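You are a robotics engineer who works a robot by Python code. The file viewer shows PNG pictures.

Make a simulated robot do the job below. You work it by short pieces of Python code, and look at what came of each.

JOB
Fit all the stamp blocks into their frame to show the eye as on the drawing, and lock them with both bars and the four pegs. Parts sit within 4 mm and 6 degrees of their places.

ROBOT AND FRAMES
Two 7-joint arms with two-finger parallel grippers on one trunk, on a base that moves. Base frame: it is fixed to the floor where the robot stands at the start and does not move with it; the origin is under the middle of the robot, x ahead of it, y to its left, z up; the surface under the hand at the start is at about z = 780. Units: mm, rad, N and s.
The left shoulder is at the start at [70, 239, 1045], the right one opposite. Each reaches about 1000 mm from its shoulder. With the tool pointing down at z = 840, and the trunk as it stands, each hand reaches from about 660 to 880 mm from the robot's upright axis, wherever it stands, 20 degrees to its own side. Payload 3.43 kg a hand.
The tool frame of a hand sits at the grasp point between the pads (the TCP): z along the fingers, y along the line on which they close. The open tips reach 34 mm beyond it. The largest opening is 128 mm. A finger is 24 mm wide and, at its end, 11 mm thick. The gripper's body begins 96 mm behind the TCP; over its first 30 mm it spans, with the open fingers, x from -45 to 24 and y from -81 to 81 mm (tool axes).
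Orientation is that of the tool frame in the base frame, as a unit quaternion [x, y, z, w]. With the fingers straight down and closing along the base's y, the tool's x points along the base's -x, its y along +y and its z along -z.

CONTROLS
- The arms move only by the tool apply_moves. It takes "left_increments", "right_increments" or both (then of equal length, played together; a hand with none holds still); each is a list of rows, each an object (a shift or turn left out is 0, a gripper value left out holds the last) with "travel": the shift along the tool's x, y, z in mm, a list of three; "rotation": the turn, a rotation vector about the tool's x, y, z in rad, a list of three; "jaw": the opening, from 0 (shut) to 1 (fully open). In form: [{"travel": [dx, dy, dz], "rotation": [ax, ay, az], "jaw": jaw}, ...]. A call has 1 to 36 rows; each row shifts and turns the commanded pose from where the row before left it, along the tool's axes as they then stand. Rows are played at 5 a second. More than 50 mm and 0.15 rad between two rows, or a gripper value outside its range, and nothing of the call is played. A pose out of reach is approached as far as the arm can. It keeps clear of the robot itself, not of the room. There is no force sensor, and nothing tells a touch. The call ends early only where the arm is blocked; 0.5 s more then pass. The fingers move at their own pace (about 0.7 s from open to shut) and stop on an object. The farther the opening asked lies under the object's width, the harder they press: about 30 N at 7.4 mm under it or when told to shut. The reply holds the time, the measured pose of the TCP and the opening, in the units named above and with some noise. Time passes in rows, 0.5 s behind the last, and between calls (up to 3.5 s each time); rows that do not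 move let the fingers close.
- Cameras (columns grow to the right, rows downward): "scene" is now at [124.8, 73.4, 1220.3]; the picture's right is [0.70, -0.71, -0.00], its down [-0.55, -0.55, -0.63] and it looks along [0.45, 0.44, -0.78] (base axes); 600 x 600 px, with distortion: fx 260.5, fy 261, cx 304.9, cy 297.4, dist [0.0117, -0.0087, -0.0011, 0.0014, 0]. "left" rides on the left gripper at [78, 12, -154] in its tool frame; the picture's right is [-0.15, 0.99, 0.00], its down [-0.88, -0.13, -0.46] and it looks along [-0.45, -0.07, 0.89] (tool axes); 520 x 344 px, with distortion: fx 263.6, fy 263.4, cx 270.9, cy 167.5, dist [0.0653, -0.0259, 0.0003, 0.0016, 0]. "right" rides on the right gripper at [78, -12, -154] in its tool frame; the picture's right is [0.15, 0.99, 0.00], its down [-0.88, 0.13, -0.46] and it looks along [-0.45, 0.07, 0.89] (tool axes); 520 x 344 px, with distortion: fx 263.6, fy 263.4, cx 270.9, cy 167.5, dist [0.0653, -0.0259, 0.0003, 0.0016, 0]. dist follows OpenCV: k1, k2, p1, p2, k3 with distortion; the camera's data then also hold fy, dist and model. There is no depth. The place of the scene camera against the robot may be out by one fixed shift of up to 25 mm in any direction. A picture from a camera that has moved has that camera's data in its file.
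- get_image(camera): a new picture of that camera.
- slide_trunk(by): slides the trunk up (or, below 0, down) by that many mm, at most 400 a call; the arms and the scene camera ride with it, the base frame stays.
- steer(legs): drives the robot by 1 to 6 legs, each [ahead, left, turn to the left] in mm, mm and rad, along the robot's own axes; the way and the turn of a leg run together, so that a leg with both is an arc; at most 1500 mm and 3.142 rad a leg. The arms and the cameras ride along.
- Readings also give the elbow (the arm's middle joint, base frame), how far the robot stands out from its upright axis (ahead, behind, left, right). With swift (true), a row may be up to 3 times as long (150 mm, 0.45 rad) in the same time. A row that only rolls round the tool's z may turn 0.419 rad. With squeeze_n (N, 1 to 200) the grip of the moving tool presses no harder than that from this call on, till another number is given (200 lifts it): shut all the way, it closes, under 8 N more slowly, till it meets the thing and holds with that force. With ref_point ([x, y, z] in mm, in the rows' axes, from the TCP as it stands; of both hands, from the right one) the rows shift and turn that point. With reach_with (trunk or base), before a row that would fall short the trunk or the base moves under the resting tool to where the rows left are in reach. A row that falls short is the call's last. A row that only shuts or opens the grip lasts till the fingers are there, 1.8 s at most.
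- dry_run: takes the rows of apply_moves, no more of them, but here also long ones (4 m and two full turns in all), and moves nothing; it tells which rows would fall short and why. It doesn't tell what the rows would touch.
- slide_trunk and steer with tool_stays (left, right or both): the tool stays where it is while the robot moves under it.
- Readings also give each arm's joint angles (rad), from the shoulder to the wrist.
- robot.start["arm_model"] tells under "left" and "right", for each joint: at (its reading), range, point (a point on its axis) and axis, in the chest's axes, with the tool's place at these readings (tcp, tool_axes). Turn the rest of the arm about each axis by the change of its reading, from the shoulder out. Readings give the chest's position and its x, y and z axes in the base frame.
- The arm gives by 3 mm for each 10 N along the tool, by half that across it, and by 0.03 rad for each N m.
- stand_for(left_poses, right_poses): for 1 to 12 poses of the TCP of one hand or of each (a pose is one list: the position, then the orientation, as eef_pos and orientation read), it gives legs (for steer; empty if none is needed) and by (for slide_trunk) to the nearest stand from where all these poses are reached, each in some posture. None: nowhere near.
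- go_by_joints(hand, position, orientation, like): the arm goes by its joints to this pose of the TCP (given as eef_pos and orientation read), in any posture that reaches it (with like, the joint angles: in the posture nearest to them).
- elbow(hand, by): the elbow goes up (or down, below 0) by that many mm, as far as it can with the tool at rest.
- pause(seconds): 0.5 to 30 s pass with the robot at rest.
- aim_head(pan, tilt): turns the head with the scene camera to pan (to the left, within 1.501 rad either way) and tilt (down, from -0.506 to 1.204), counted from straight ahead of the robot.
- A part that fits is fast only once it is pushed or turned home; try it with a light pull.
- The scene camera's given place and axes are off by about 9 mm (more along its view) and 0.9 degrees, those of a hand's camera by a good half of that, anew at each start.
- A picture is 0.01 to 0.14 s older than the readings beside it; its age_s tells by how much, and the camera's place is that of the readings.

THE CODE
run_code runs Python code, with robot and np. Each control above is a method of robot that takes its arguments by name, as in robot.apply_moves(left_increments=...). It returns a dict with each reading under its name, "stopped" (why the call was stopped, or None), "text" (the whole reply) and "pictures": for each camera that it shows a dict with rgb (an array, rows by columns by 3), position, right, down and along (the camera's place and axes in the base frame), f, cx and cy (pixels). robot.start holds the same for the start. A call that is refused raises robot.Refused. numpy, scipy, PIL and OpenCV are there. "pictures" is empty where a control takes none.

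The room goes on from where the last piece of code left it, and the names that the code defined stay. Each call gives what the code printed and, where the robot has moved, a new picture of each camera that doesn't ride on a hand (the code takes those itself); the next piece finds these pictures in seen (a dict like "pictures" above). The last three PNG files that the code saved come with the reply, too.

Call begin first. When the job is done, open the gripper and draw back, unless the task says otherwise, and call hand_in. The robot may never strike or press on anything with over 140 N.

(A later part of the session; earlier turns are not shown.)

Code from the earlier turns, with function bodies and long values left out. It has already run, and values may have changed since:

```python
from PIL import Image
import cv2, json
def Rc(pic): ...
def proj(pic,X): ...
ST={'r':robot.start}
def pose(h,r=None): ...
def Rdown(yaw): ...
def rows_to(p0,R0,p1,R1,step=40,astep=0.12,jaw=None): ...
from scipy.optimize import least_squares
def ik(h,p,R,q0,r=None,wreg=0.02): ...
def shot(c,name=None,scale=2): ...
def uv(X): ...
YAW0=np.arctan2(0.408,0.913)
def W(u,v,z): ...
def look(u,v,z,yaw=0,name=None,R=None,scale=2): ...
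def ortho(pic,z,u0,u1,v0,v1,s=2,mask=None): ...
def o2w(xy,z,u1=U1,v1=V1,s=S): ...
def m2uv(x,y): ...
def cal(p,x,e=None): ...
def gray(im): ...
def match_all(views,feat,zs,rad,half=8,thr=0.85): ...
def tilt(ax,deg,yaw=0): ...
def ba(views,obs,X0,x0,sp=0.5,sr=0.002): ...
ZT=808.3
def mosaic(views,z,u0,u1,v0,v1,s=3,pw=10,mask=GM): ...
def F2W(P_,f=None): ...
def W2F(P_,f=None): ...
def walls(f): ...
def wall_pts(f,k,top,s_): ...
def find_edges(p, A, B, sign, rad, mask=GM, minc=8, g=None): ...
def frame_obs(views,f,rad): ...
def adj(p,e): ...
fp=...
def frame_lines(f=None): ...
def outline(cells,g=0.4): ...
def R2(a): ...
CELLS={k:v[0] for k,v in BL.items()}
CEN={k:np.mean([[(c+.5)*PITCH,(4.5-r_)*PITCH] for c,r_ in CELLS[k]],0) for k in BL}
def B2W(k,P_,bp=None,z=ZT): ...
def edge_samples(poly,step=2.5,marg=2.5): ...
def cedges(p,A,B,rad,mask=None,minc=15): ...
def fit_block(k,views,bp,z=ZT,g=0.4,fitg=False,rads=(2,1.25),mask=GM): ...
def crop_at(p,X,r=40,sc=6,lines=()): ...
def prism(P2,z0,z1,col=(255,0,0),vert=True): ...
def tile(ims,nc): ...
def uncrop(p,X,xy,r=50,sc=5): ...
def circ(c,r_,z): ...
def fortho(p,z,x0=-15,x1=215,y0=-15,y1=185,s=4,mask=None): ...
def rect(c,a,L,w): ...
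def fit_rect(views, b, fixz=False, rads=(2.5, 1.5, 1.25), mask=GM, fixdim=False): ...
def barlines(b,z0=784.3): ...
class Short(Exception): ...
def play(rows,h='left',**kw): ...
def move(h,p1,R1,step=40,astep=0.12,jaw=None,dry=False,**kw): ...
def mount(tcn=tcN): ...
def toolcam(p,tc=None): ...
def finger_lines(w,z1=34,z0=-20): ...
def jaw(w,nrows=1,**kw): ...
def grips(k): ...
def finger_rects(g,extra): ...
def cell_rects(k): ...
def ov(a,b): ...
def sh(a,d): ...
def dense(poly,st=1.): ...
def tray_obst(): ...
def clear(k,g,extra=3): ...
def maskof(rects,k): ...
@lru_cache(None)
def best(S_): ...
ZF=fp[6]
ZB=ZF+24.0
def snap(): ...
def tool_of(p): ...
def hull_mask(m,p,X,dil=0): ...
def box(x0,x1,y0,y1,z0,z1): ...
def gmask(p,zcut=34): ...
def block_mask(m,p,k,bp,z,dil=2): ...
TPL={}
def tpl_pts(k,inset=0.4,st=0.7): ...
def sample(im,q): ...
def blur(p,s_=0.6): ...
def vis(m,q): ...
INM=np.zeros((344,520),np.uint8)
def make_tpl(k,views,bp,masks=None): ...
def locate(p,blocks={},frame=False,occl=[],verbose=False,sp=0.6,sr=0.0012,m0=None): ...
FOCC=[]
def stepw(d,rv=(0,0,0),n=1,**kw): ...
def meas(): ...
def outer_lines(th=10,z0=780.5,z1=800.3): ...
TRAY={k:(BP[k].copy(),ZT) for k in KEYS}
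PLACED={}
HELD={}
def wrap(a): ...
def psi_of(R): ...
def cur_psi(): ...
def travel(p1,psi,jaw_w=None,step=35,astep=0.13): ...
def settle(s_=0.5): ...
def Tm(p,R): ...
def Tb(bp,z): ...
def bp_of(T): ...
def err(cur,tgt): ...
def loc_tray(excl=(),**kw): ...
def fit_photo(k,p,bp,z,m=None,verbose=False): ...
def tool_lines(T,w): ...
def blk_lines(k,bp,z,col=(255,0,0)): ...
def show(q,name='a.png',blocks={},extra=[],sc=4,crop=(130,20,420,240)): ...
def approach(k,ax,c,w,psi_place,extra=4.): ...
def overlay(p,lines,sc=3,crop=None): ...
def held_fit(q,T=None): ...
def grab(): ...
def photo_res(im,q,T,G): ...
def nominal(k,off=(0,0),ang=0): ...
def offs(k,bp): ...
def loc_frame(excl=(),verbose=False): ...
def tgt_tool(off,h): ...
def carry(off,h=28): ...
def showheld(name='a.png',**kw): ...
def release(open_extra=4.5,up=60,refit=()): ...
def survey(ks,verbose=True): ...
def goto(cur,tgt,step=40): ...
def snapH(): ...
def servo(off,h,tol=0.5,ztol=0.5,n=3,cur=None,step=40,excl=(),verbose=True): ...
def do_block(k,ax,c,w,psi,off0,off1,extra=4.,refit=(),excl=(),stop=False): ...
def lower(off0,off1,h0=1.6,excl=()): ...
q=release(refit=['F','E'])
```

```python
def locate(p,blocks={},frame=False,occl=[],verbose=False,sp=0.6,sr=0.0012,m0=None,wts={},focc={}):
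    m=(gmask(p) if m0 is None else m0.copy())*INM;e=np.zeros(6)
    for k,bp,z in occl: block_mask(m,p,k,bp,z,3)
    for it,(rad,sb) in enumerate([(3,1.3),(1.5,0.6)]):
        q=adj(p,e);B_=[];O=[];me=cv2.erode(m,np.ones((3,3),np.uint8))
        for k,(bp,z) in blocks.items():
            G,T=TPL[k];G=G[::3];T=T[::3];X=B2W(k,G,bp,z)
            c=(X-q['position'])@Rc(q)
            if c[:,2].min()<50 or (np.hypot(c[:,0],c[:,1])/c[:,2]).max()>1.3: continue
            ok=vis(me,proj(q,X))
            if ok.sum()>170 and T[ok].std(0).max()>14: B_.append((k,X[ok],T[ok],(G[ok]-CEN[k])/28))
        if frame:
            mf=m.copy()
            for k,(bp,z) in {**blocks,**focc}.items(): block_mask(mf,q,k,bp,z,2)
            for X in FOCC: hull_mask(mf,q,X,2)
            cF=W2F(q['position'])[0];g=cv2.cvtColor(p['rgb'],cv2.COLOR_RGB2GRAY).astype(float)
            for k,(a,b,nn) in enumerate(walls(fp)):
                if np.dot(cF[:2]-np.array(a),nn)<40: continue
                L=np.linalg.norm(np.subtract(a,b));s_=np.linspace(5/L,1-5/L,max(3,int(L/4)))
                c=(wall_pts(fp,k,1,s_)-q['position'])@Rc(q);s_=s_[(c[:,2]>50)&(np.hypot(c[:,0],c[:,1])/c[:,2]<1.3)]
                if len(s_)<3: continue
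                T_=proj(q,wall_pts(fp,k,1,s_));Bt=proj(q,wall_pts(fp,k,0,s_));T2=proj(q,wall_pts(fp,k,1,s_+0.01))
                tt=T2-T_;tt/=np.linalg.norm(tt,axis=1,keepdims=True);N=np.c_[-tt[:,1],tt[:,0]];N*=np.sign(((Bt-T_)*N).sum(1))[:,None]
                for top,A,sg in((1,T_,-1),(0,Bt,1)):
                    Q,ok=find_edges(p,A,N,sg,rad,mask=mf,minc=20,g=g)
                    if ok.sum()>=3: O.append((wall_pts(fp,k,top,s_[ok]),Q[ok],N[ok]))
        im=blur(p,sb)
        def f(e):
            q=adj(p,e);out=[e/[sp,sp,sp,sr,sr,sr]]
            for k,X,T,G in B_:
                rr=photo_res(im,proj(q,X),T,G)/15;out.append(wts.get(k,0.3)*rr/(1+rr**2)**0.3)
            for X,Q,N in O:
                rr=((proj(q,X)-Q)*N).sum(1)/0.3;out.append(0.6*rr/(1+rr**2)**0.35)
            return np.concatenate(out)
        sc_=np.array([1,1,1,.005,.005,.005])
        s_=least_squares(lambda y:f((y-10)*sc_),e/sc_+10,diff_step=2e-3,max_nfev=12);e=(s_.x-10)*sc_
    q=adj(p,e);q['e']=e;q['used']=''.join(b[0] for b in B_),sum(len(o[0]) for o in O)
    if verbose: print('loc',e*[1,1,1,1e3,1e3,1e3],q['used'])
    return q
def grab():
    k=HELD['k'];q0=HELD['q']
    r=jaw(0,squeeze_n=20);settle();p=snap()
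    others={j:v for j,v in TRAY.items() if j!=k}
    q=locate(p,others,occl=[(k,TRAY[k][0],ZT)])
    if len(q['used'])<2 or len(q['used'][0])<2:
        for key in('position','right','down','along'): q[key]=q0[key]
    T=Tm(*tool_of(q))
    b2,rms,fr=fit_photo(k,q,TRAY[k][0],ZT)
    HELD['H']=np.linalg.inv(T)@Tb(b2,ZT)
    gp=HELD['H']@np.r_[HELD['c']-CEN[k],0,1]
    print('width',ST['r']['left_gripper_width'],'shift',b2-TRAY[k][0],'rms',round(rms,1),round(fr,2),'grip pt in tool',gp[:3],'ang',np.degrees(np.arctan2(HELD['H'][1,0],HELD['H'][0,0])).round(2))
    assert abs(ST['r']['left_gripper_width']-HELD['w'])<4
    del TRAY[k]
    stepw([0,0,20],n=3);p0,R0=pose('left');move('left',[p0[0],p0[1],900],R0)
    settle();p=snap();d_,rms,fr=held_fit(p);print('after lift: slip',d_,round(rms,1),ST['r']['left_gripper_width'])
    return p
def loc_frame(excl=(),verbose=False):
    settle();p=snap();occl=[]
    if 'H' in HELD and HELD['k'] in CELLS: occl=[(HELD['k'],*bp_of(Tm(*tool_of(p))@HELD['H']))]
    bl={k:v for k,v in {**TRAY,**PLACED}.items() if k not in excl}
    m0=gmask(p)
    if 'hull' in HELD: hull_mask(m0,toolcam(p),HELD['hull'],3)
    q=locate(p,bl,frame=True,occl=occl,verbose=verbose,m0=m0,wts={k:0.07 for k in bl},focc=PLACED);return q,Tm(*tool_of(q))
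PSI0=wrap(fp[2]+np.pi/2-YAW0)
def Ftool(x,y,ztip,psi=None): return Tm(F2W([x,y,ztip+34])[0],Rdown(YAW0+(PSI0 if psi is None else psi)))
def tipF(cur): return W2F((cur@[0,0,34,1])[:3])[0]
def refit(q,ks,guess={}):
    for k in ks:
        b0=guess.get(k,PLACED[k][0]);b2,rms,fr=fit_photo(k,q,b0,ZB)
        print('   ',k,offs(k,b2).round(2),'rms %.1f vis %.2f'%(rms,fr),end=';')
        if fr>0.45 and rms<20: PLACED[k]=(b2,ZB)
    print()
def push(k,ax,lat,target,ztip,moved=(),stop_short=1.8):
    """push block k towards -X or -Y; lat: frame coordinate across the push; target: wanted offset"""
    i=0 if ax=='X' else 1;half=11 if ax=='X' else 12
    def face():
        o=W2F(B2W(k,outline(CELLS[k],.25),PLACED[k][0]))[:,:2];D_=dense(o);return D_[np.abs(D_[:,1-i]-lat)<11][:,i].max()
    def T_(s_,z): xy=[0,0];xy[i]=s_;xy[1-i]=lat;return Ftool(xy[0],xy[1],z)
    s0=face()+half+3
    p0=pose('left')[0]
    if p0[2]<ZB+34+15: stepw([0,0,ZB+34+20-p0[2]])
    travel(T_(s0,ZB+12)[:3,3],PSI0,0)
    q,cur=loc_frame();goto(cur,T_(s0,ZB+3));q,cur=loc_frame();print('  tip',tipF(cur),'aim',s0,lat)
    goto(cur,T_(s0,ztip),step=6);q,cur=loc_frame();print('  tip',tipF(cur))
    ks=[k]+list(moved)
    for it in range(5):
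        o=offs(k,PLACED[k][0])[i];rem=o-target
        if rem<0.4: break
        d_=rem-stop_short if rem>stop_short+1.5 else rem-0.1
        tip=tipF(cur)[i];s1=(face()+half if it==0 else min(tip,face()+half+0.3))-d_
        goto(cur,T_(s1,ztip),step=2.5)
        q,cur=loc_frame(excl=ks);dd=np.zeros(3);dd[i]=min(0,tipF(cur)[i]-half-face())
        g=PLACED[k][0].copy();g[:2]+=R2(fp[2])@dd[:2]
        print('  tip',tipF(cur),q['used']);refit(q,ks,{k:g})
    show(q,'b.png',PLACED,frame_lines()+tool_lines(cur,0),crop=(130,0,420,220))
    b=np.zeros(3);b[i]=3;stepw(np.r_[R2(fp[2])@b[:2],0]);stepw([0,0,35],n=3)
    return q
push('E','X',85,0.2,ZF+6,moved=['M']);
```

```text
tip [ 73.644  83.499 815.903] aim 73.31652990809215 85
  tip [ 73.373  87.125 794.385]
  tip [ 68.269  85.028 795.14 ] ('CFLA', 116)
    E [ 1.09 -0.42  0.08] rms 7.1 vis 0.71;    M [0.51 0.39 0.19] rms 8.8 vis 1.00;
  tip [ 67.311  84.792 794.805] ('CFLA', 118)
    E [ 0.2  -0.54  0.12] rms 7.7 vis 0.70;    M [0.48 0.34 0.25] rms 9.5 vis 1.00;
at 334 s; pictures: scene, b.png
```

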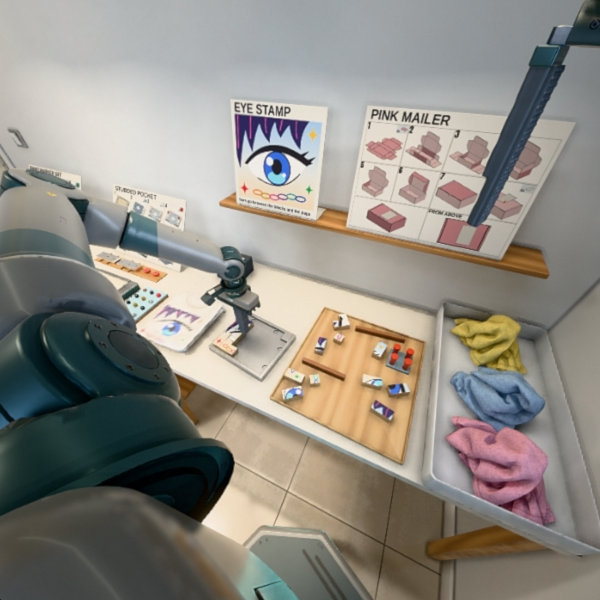

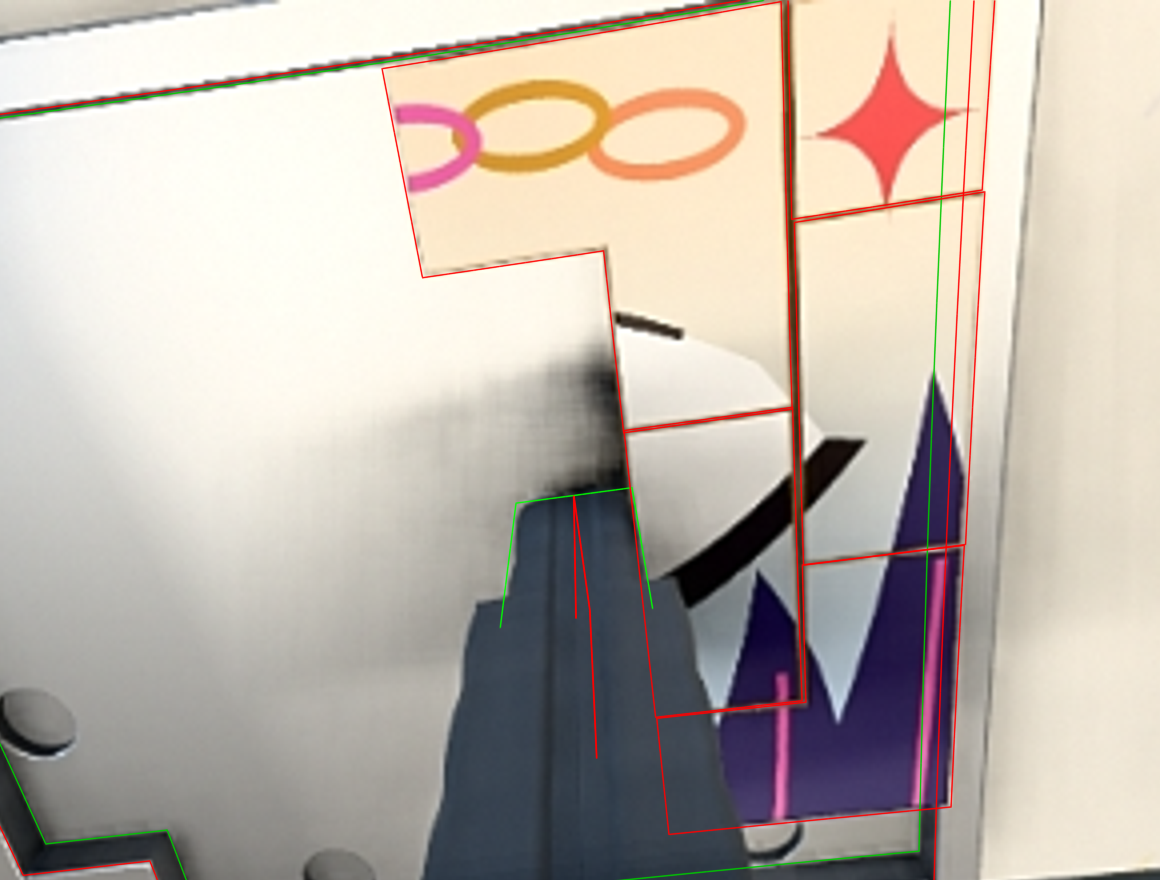

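```python
_travel=travel
def travel(*a,**k):
    r=_travel(*a,**k);settle(0.7);return r
import inspect
def push(k,ax,lat,target,ztip,moved=(),stop_short=1.8):
    i=0 if ax=='X' else 1;half=10.4 if ax=='X' else 12
    def face():
        o=W2F(B2W(k,outline(CELLS[k],.25),PLACED[k][0]))[:,:2];D_=dense(o);return D_[np.abs(D_[:,1-i]-lat)<11][:,i].max()
    def T_(s_,z): xy=[0,0];xy[i]=s_;xy[1-i]=lat;return Ftool(xy[0],xy[1],z)
    s0=face()+half+4
    p0=pose('left')[0]
    if p0[2]<ZB+34+15: stepw([0,0,ZB+34+20-p0[2]])
    travel(T_(s0,ZB+12)[:3,3],PSI0,0)
    q,cur=loc_frame();goto(cur,T_(s0,ZB+3));q,cur=loc_frame();print('  tip',tipF(cur),'aim',round(s0,1),lat)
    goto(cur,T_(s0,ztip+0.7),step=6);q,cur=loc_frame();print('  tip',tipF(cur))
    ks=[k]+list(moved)
    for it in range(5):
        o=offs(k,PLACED[k][0])[i];rem=o-target
        if rem<0.45: break
        d_=rem-stop_short if rem>stop_short+1.5 else rem-0.15
        tip=tipF(cur)[i];s1=(face()+half if it==0 else min(tip,face()+half+0.3))-d_
        goto(cur,T_(s1,ztip),step=2.5)
        q,cur=loc_frame(excl=ks);dd=np.zeros(3);dd[i]=min(0,tipF(cur)[i]-half-face())
        g=PLACED[k][0].copy();g[:2]+=R2(fp[2])@dd[:2]
        print('  tip',tipF(cur),q['used']);refit(q,ks,{k:g})
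        if offs(k,PLACED[k][0])[i]>o-0.1 and it>=2: break
    show(q,'c.png',PLACED,frame_lines()+tool_lines(cur,0),crop=(130,0,420,220))
    b=np.zeros(3);b[i]=3;stepw(np.r_[R2(fp[2])@b[:2],0]);stepw([0,0,35],n=3)
    return q
do_block('G','X',(70,56),27.5,-0.13,(17.5,3),(16,0.3));
push('G','X',57,0.1,ZF+6,moved=['E','M']);
```

```text
loc [-0.899 -0.667  0.371 -0.671  1.023 -0.608] ('GK', 0)
G psi -0.9 moved [ 0.019  0.01  -0.001] edge [-0.338  0.167 -0.01 ] rms 8.2 1.0
  err [0.783 0.689 0.369] [0.255 1.134 2.385]
  err [-0.277 -0.216  0.562] [ 1.759 -0.491  1.794]
width 26.5 shift [0.148 0.164 0.001] rms 9.4 0.82 grip pt in tool [ 0.1   -0.063 23.938] ang -90.14
after lift: slip [-0.007  0.     0.   ] 9.5 26.5
  at [17.957  1.802  0.093] h 27.60 tilt 0.40 ('KFLMEA', 110) [-0.4  0.5  0.5]
  at [17.456  2.748  0.127] h 27.60 tilt 0.39 ('KFLMEA', 110) [-0.7 -0.8  0.4]
  at [17.687  2.39   0.101] h 26.70 tilt 0.33 ('KFLMEA', 96) [0.1 0.3 1. ]
  at [17.938  2.422  0.118] h 1.24 tilt 0.19 ('KFLMEA', 78) [ 0.3 -1.2 -0.2]
  slip [-0.041 -0.095  0.006] 10.8
  at [15.019  0.145  0.114] h 1.30 tilt 0.17 ('KFLMEA', 80) [ 0.3 -0.8  1.3]
  at [15.777  1.021  0.091] h 0.90 tilt 0.12 ('KFLMEA', 79) [-0.7  0.2 -0.2]
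  at [15.676 -0.231  0.048] h 0.21 tilt 0.17 ('KFLMEA', 78) [-0.  -0.6  0.8]
  at [15.817  0.105  0.031] h 0.11 tilt 0.17 ('KFLMEA', 78) [-0.  -0.6  0.7]
  G off [16.37   0.269  0.453] was [15.817  0.105  0.031] rms 9.8 vis 1.00 ('KOFLMEA', 150)
  tip [115.584  56.554 815.893] aim 115.6 57
  tip [115.237  57.524 794.654]
  tip [ 97.034  55.426 795.615] ('KFLA', 75)
    G [ 0.76 -0.03  0.38] rms 11.0 vis 0.72;    E [-0.66 -0.45 -1.3 ] rms 8.4 vis 1.00;    M [-0.39 -0.05  1.26] rms 8.7 vis 1.00;
  tip [ 94.971  57.561 795.325] ('KFLA', 75)
    G [-1.04  0.6   0.23] rms 10.1 vis 0.73;    E [-0.55 -0.04 -1.26] rms 7.9 vis 1.00;    M [-0.37  0.3   1.12] rms 8.2 vis 1.00;
at 377 s; pictures: scene, b.png, a.png, c.png
```

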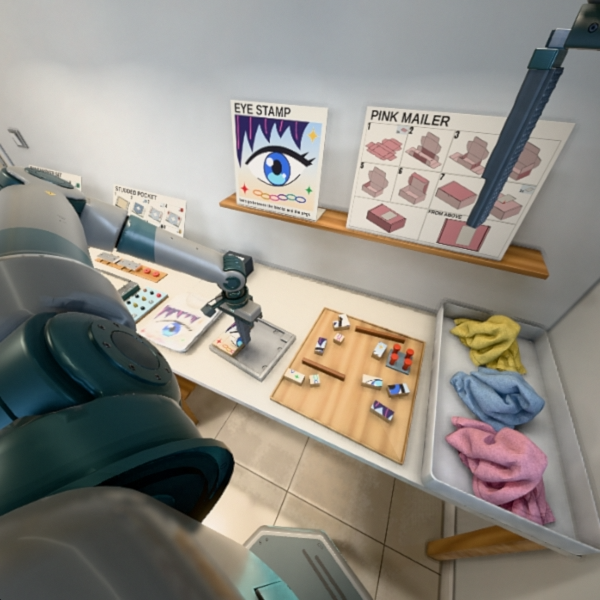

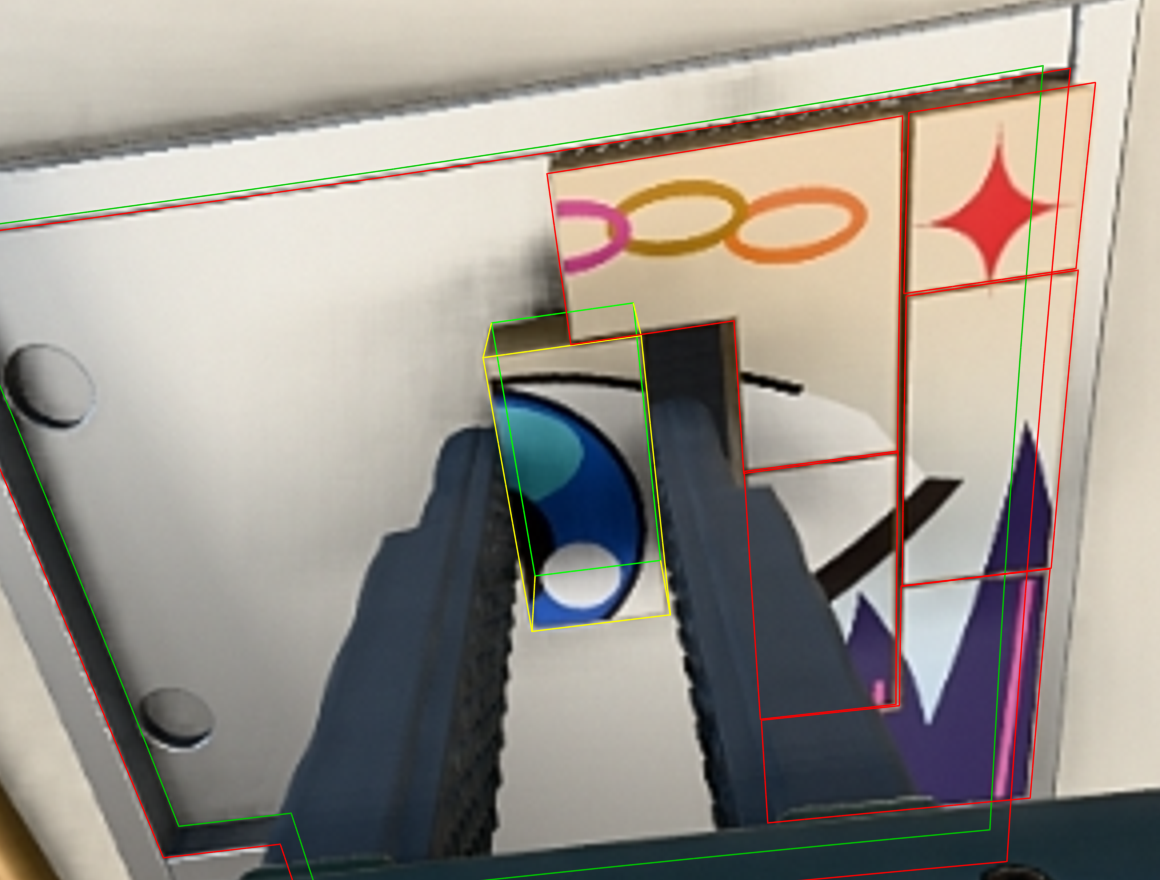

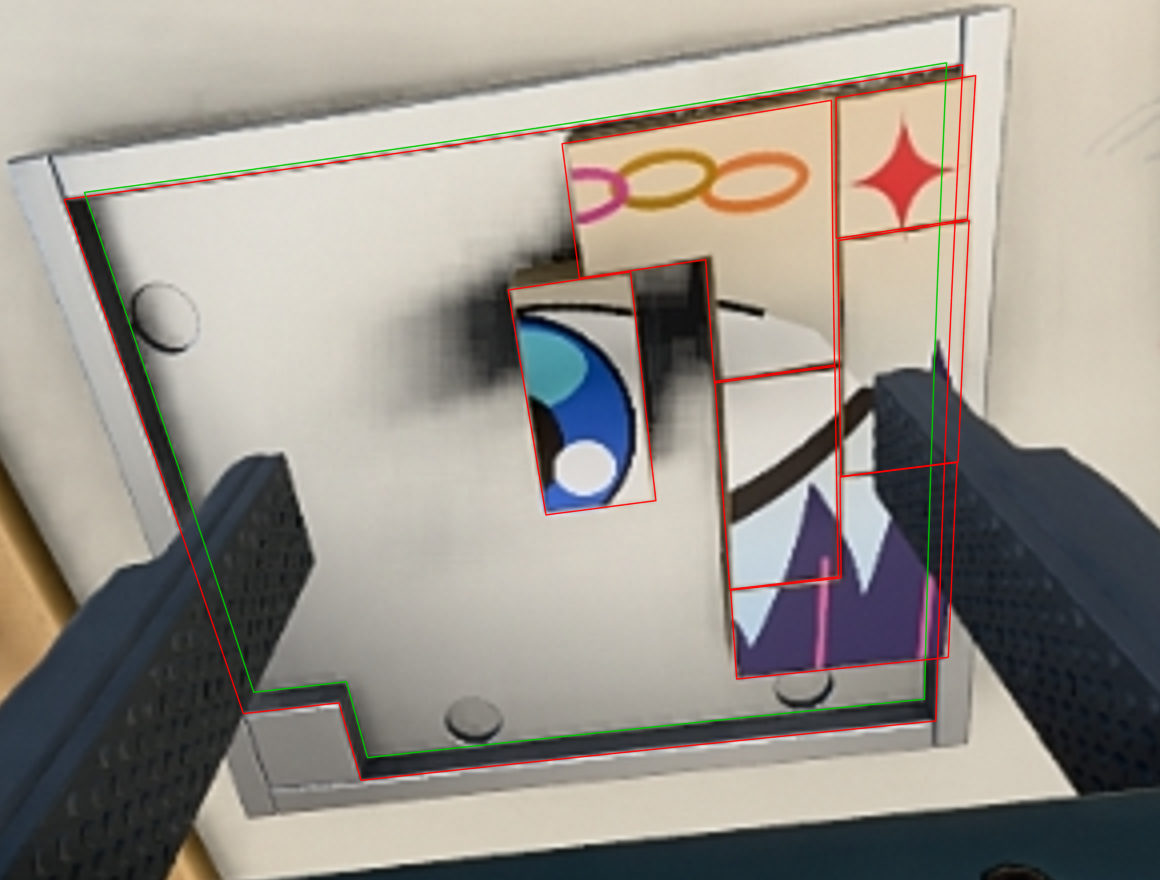

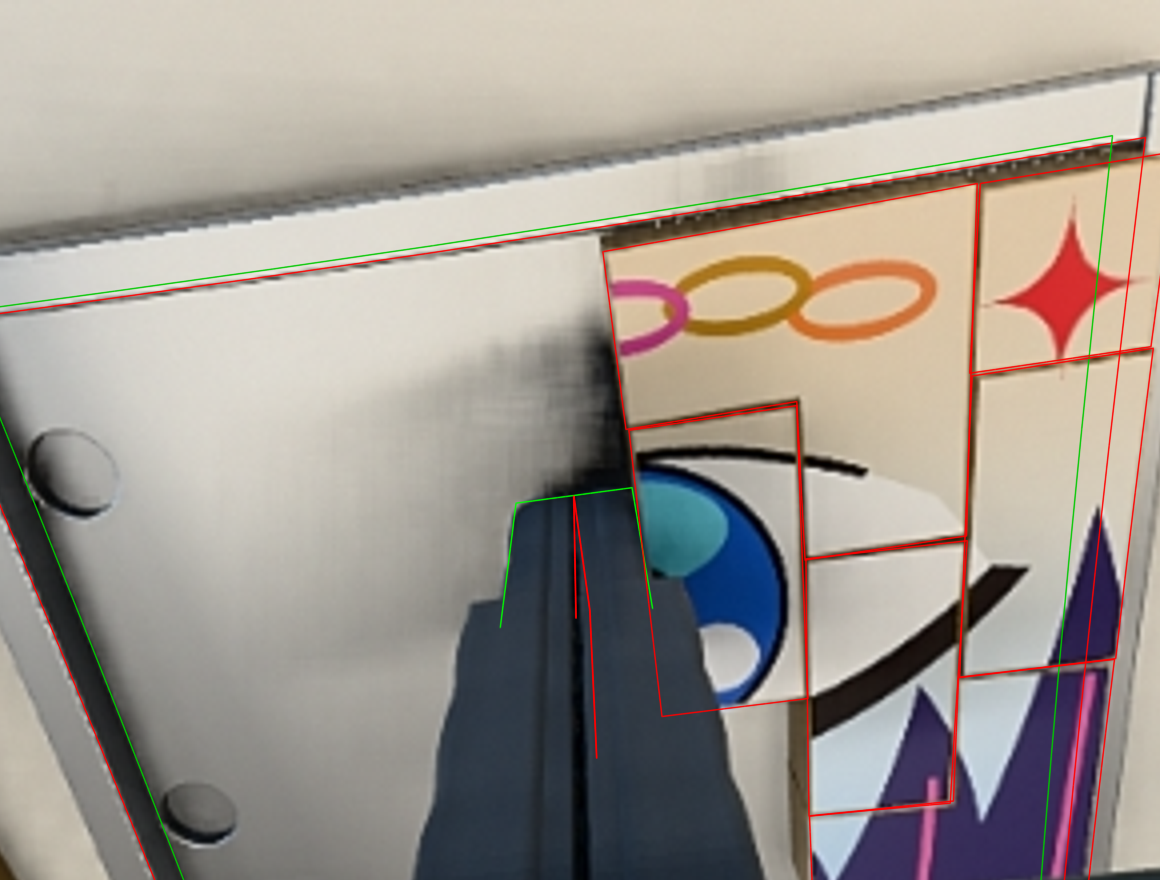

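```python
print('width',ST['r']['left_gripper_width'])
def full_survey(name='a.png',pos=(75,95),z=905,psi=None,extra=[]):
    p0=pose('left')[0]
    if p0[2]<880: stepw([0,0,890-p0[2]])
    travel(F2W([pos[0],pos[1],z])[0],PSI0 if psi is None else psi,128)
    q,cur=loc_frame(excl=list(PLACED));print(q['used'],q['e'][:3])
    for k in PLACED:
        b2,rms,fr=fit_photo(k,q,*PLACED[k])
        print(k,offs(k,b2).round(2),'(%.0f,%.1f)'%(rms,fr),end='; ')
        if fr>0.45 and rms<20: PLACED[k]=(b2,ZB)
    print()
    im=fortho(q,ZB,-20,220,-20,190,5);Image.fromarray(im).save(name);return q
q=full_survey()
```

```text
width 0.1
('CDK', 153) [ 0.313 -0.324 -0.238]
F [-1.14 -0.18  0.25] (7,1.0); L [-0.47  0.17  0.06] (6,0.7); M [-0.69 -0.08  1.25] (7,0.9); E [-1.04 -0.32 -1.21] (6,1.0); A [-0.21 -0.65 -0.43] (9,1.0); G [-1.53  0.39  0.13] (12,1.0);
at 380 s; pictures: scene, a.png
```

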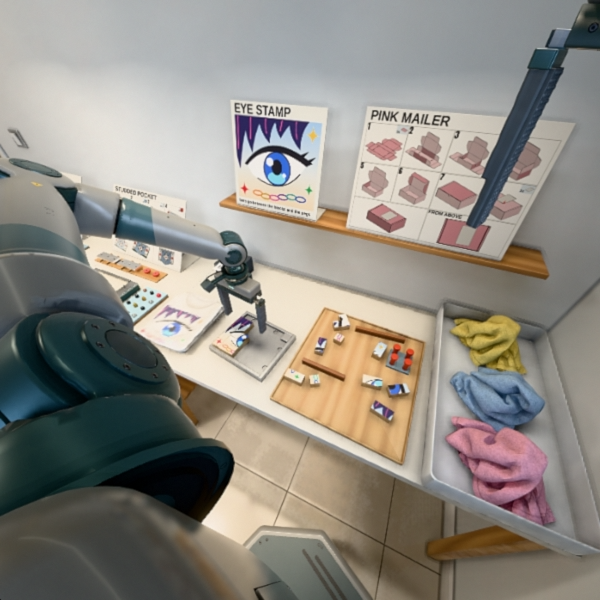

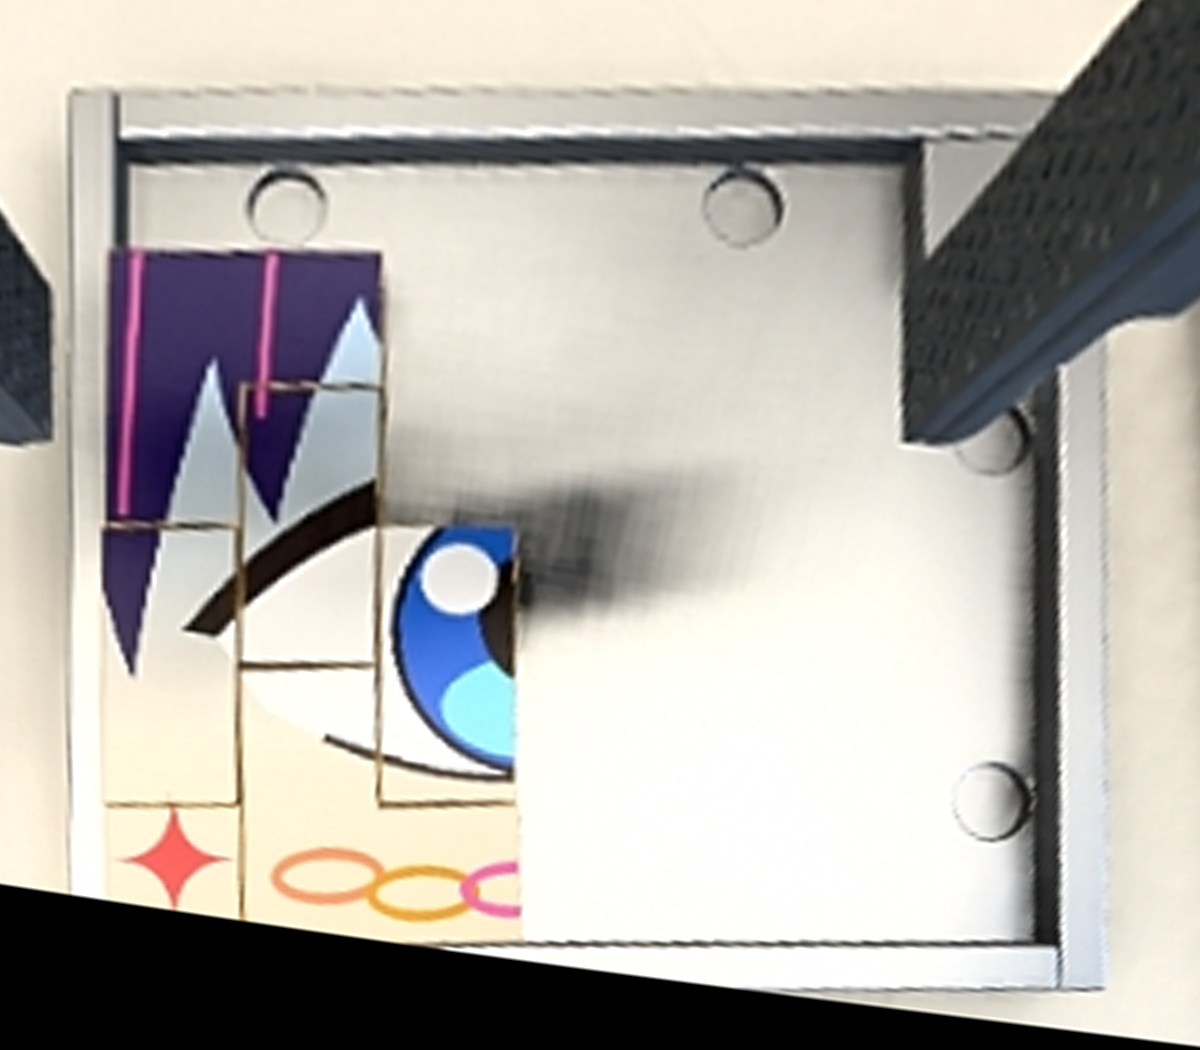

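```python
def push(k,ax,lat,target,ztip,moved=(),stop_short=3.0,tol=0.7):
    i=0 if ax=='X' else 1;half=11 if ax=='X' else 12
    def face():
        o=W2F(B2W(k,outline(CELLS[k],.25),PLACED[k][0]))[:,:2];D_=dense(o);return D_[np.abs(D_[:,1-i]-lat)<11][:,i].max()
    def T_(s_,z): xy=[0,0];xy[i]=s_;xy[1-i]=lat;return Ftool(xy[0],xy[1],z)
    s0=face()+half+4
    p0=pose('left')[0]
    if p0[2]<ZB+34+15: stepw([0,0,ZB+34+20-p0[2]])
    travel(T_(s0,ZB+12)[:3,3],PSI0,0)
    q,cur=loc_frame();goto(cur,T_(s0,ZB+3));q,cur=loc_frame();print('  tip',tipF(cur),'aim',round(s0,1),lat)
    goto(cur,T_(s0,ztip+0.7),step=6);q,cur=loc_frame();print('  tip',tipF(cur))
    ks=[k]+list(moved)
    for it in range(6):
        o=offs(k,PLACED[k][0])[i];rem=o-target
        if rem<tol: break
        d_=rem-stop_short if rem>stop_short+1.5 else (rem-0.6 if rem>1.4 else 0.7)
        tip=tipF(cur)
        s1=(face()+half if it==0 else min(tip[i],face()+half+0.8))-d_
        tg=T_(s1,ztip)
        if it>0:    # only move along the push
            tt=tip.copy();tt[i]=s1;tg=cur.copy();tg[:3,3]+=F2W(tt)[0]-F2W(tip)[0]
        goto(cur,tg,step=1.6 if d_>3 else 0.6)
        q,cur=loc_frame(excl=ks);dd=np.zeros(3);dd[i]=min(0,tipF(cur)[i]-half-face())
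        g=PLACED[k][0].copy();g[:2]+=R2(fp[2])@dd[:2]
        print('  tip',tipF(cur),q['used'],end='');refit(q,ks,{k:g})
        if offs(k,PLACED[k][0])[i]>o-0.1 and it>=3: break
    show(q,'c.png',PLACED,frame_lines()+tool_lines(cur,0),crop=(130,0,420,220))
    b=np.zeros(3);b[i]=3;stepw(np.r_[R2(fp[2])@b[:2],0]);stepw([0,0,35],n=3)
    return q
do_block('C','X',(70,112),27.5,-0.13,(17.5,3),(16,0.5));
push('C','X',113,-0.2,ZF+6,moved=['E','A','G']);
```

```text
loc [ 0.767 -1.331 -0.07   0.856  0.913 -0.964] ('CDJ', 0)
C psi 0.1 moved [-0.087  0.091  0.002] edge [-0.041  0.131 -0.001] rms 7.8 1.0
  err [ 0.631  1.134 -1.429] [ 3.987 -3.421 -1.579]
  err [-0.15   0.548  0.034] [-0.525  1.511 -1.06 ]
width 26.8 shift [ 0.316 -0.633  0.003] rms 7.0 0.83 grip pt in tool [-0.063 -0.149 24.466] ang -90.11
after lift: slip [-0.05   0.021  0.002] 8.0 26.8
  at [18.017  4.129 -0.062] h 28.45 tilt 0.24 ('KFMEAG', 114) [-0.1  0.3 -0.3]
  at [17.404  2.028 -0.07 ] h 26.57 tilt 0.21 ('KFMEAG', 115) [-0.1 -0.1 -0.1]
  at [17.417  2.03  -0.068] h 26.53 tilt 0.22 ('KFMEAG', 115) [-0.1 -0.1 -0.1]
  at [17.102  3.522 -0.092] h 0.39 tilt 0.24 ('FMEAG', 129) [-0.6 -0.1 -0.2]
  slip [ 0.023 -0.074 -0.001] 6.7
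  at [15.933 -0.157 -0.068] h 0.71 tilt 0.18 ('FMEAG', 129) [-0.2 -0.3  0.9]
  at [16.686  0.654 -0.107] h 1.28 tilt 0.16 ('FMEAG', 127) [ 0.5  0.1 -0.1]
  at [16.092 -0.01   0.017] h 0.51 tilt 0.14 ('FMEAG', 128) [-0.3  1.4 -0.1]
  at [15.613  1.087 -0.065] h -0.22 tilt 0.17 ('FMEAG', 132) [0.2 1.  0.1]
  at [16.117  0.677 -0.082] h -0.22 tilt 0.13 ('FMEAG', 131) [-0.7 -0.3 -1.4]
  C off [16.5    0.593 -0.255] was [16.117  0.677 -0.082] rms 7.1 vis 1.00 ('DKFMEAG', 143)
  tip [116.342 113.278 816.022] aim 116.3 113
  tip [116.392 112.055 796.035]
  tip [ 97.819 114.132 794.005] ('FM', 135)    C [ 2.64  1.01 -0.3 ] rms 7.0 vis 0.70;    E [-1.47 -0.17 -0.23] rms 8.2 vis 1.00;    A [-0.77 -0.52 -0.1 ] rms 6.2 vis 1.00;    G [-1.45  0.58 -0.1 ] rms 12.6 vis 0.98;
  tip [ 95.581 114.451 794.285] ('FM', 135)    C [ 0.5   1.05 -0.3 ] rms 7.1 vis 0.70;    E [-1.52 -0.39 -0.14] rms 8.5 vis 1.00;    A [-0.9  -0.68 -0.02] rms 6.2 vis 1.00;    G [-1.45  0.38 -0.05] rms 13.4 vis 0.98;
  tip [ 94.709 114.139 795.041] ('FM', 142)    C [-0.31  1.02 -0.39] rms 7.5 vis 0.70;    E [-1.5  -0.38 -0.15] rms 8.7 vis 1.00;    A [-0.92 -0.63 -0.09] rms 6.7 vis 1.00;    G [-1.37  0.35  0.04] rms 13.9 vis 0.98;
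at 425 s; pictures: scene, b.png, a.png, c.png
```

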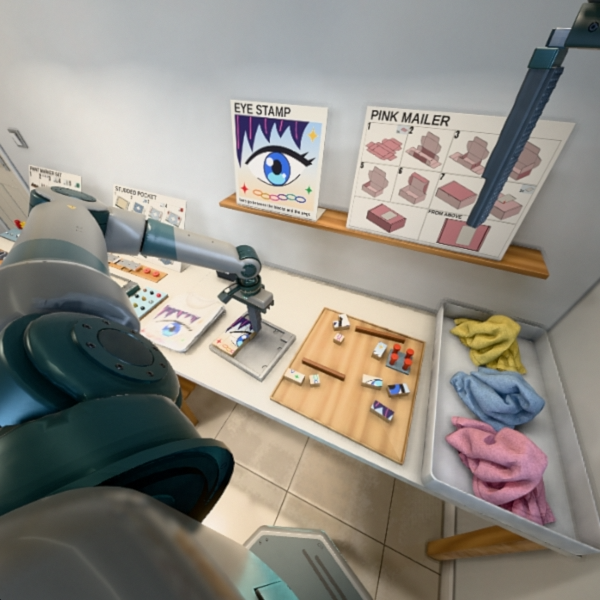

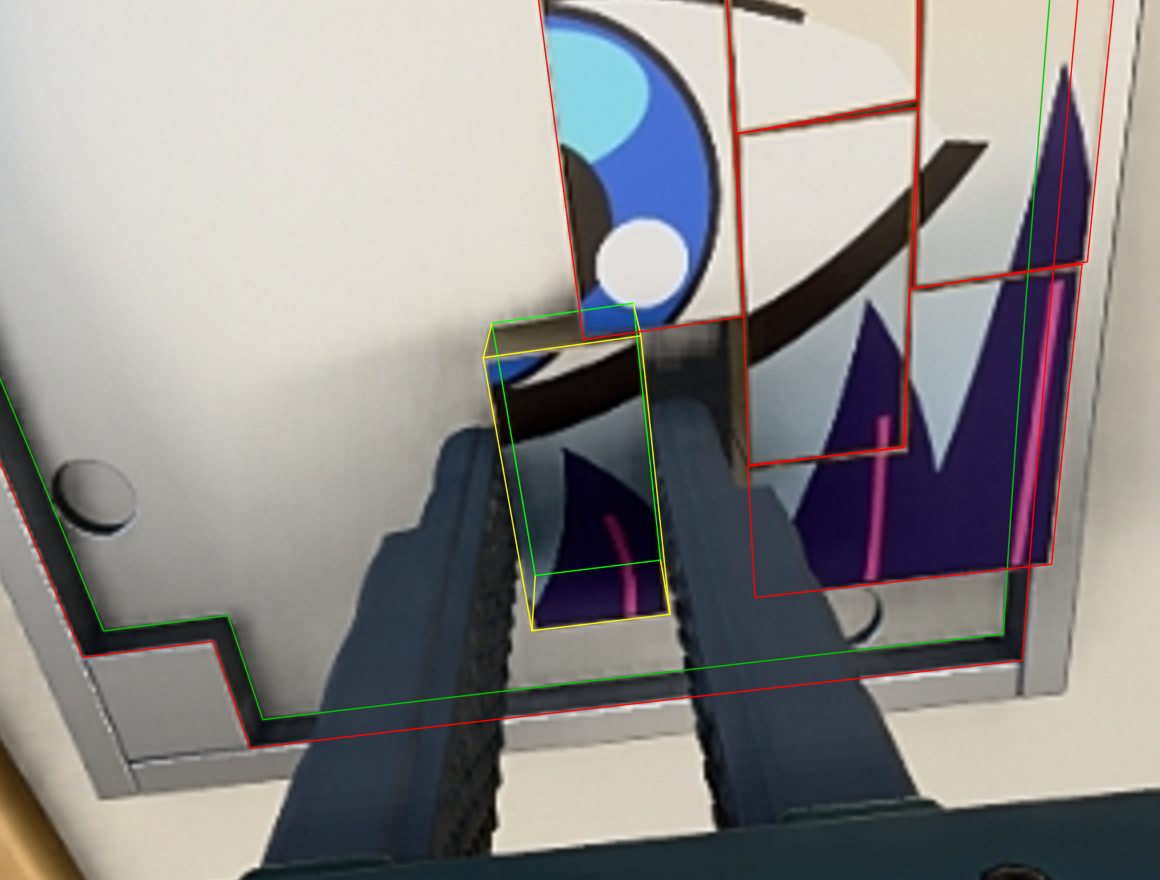

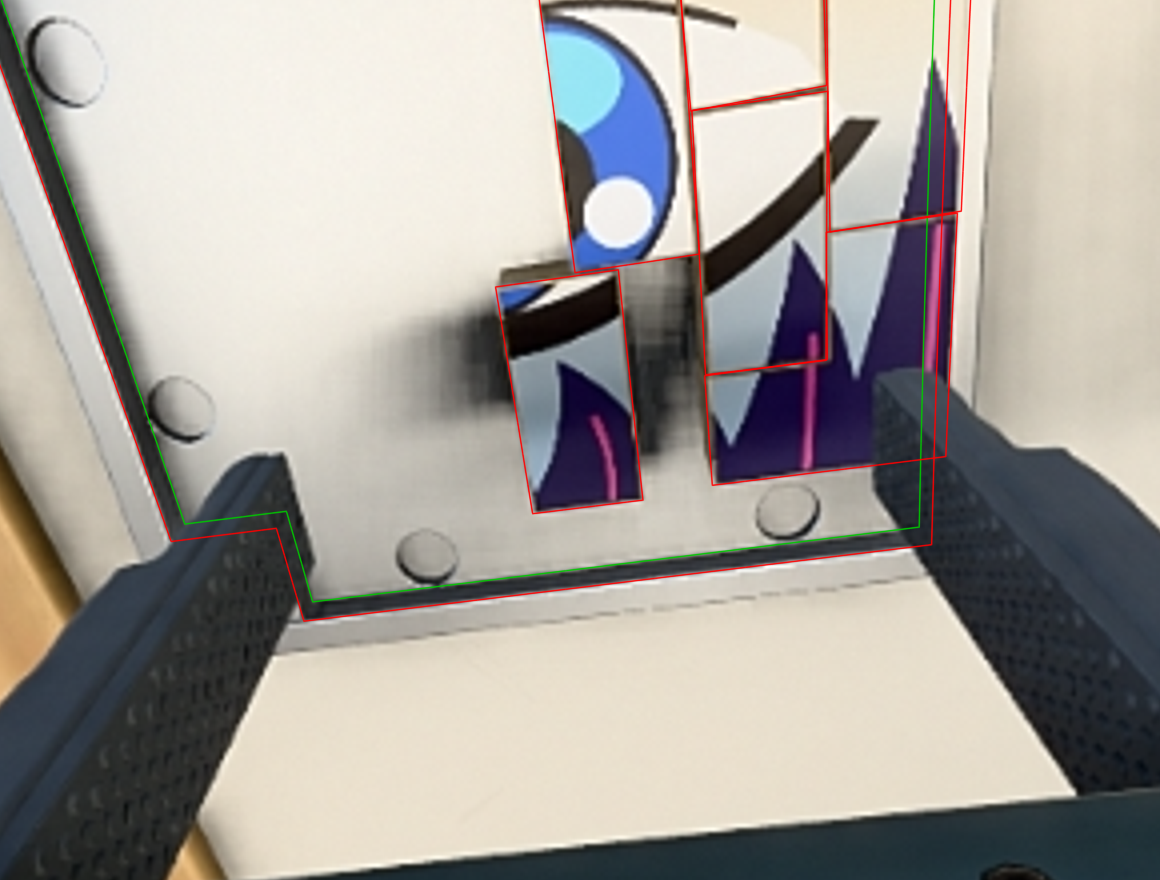

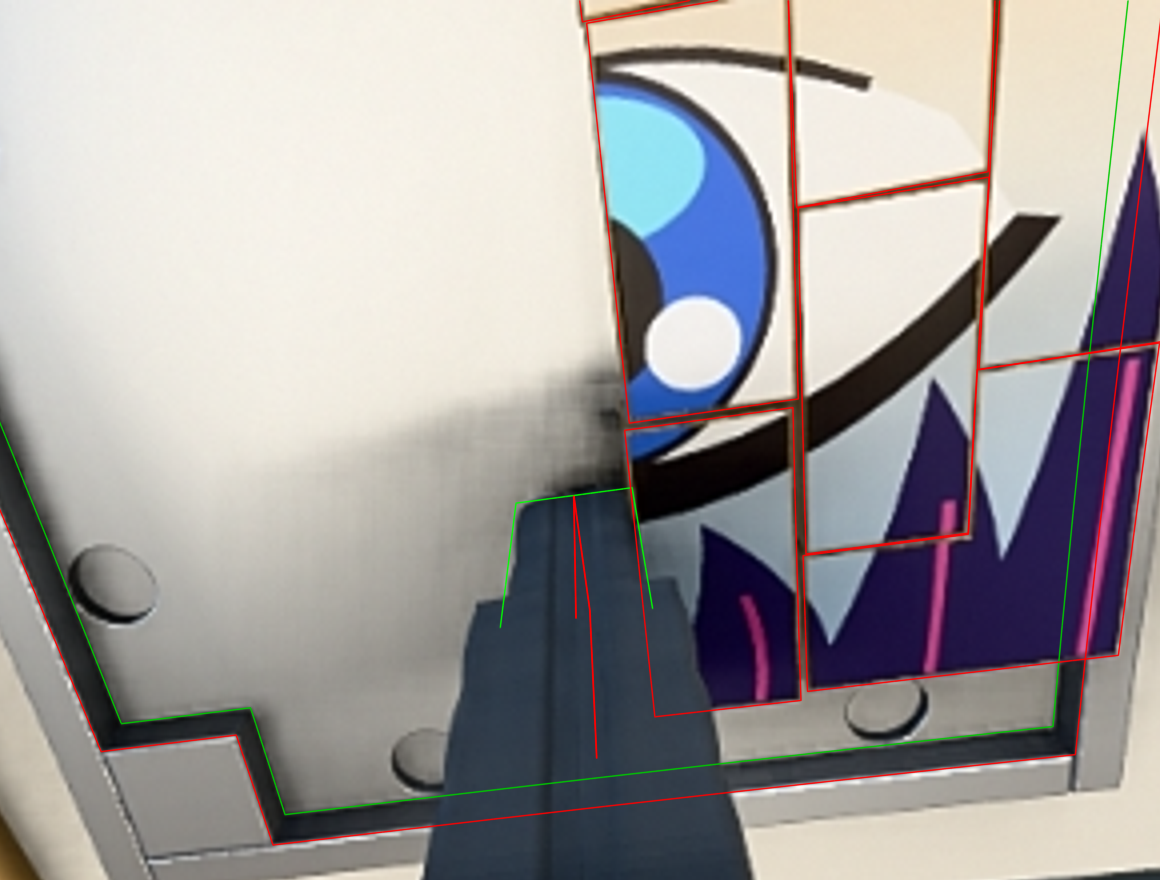

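```python
do_block('N','Y',(98,14),27.5,-1.70,(8,2.5),(8,0.1));
```

```text
loc [ 0.259 -0.661 -0.61  -0.079  0.115 -0.664] ('DIJN', 0)
N psi -0.18 moved [-0.07   0.024  0.004] edge [-0.117  0.002  0.005] rms 6.7 0.98
  err [-0.14  -1.332 -0.68 ] [-0.153  0.132  3.684]
  err [0.337 0.833 0.072] [1.024 2.167 2.539]
width 26.7 shift [-0.274 -0.708  0.   ] rms 6.6 0.75 grip pt in tool [-0.087 -0.111 24.536] ang 179.87
after lift: slip [-0.086 -0.028 -0.003] 6.8 26.7
  at [ 7.083  2.068 -0.273] h 29.32 tilt 0.05 ('LMEAGC', 134) [-1.   0.4  0. ]
  at [7.967 2.798 0.199] h 27.33 tilt 0.11 ('LMEAGC', 135) [-1.2  0.1  0.3]
  at [8.031 2.572 0.207] h 0.05 tilt 0.06 ('MEAGC', 110) [ 0.1  0.9 -0.8]
  slip [-0.079  0.034  0.002] 6.1
  at [8.177 0.807 0.212] h 0.53 tilt 0.05 ('MEAGC', 110) [-0.8  0.4  0.6]
  at [8.226 0.837 0.209] h 0.54 tilt 0.05 ('MEAGC', 110) [-0.8  0.3  0.6]
  at [7.875 0.019 0.214] h 0.22 tilt 0.13 ('MEAGC', 109) [ 0.  -0.6 -0.3]
  N off [ 7.737 -0.     0.244] was [7.875 0.019 0.214] rms 6.3 vis 1.00 ('FLMEAGC', 117)
at 455 s; pictures: scene, b.png, a.png
```

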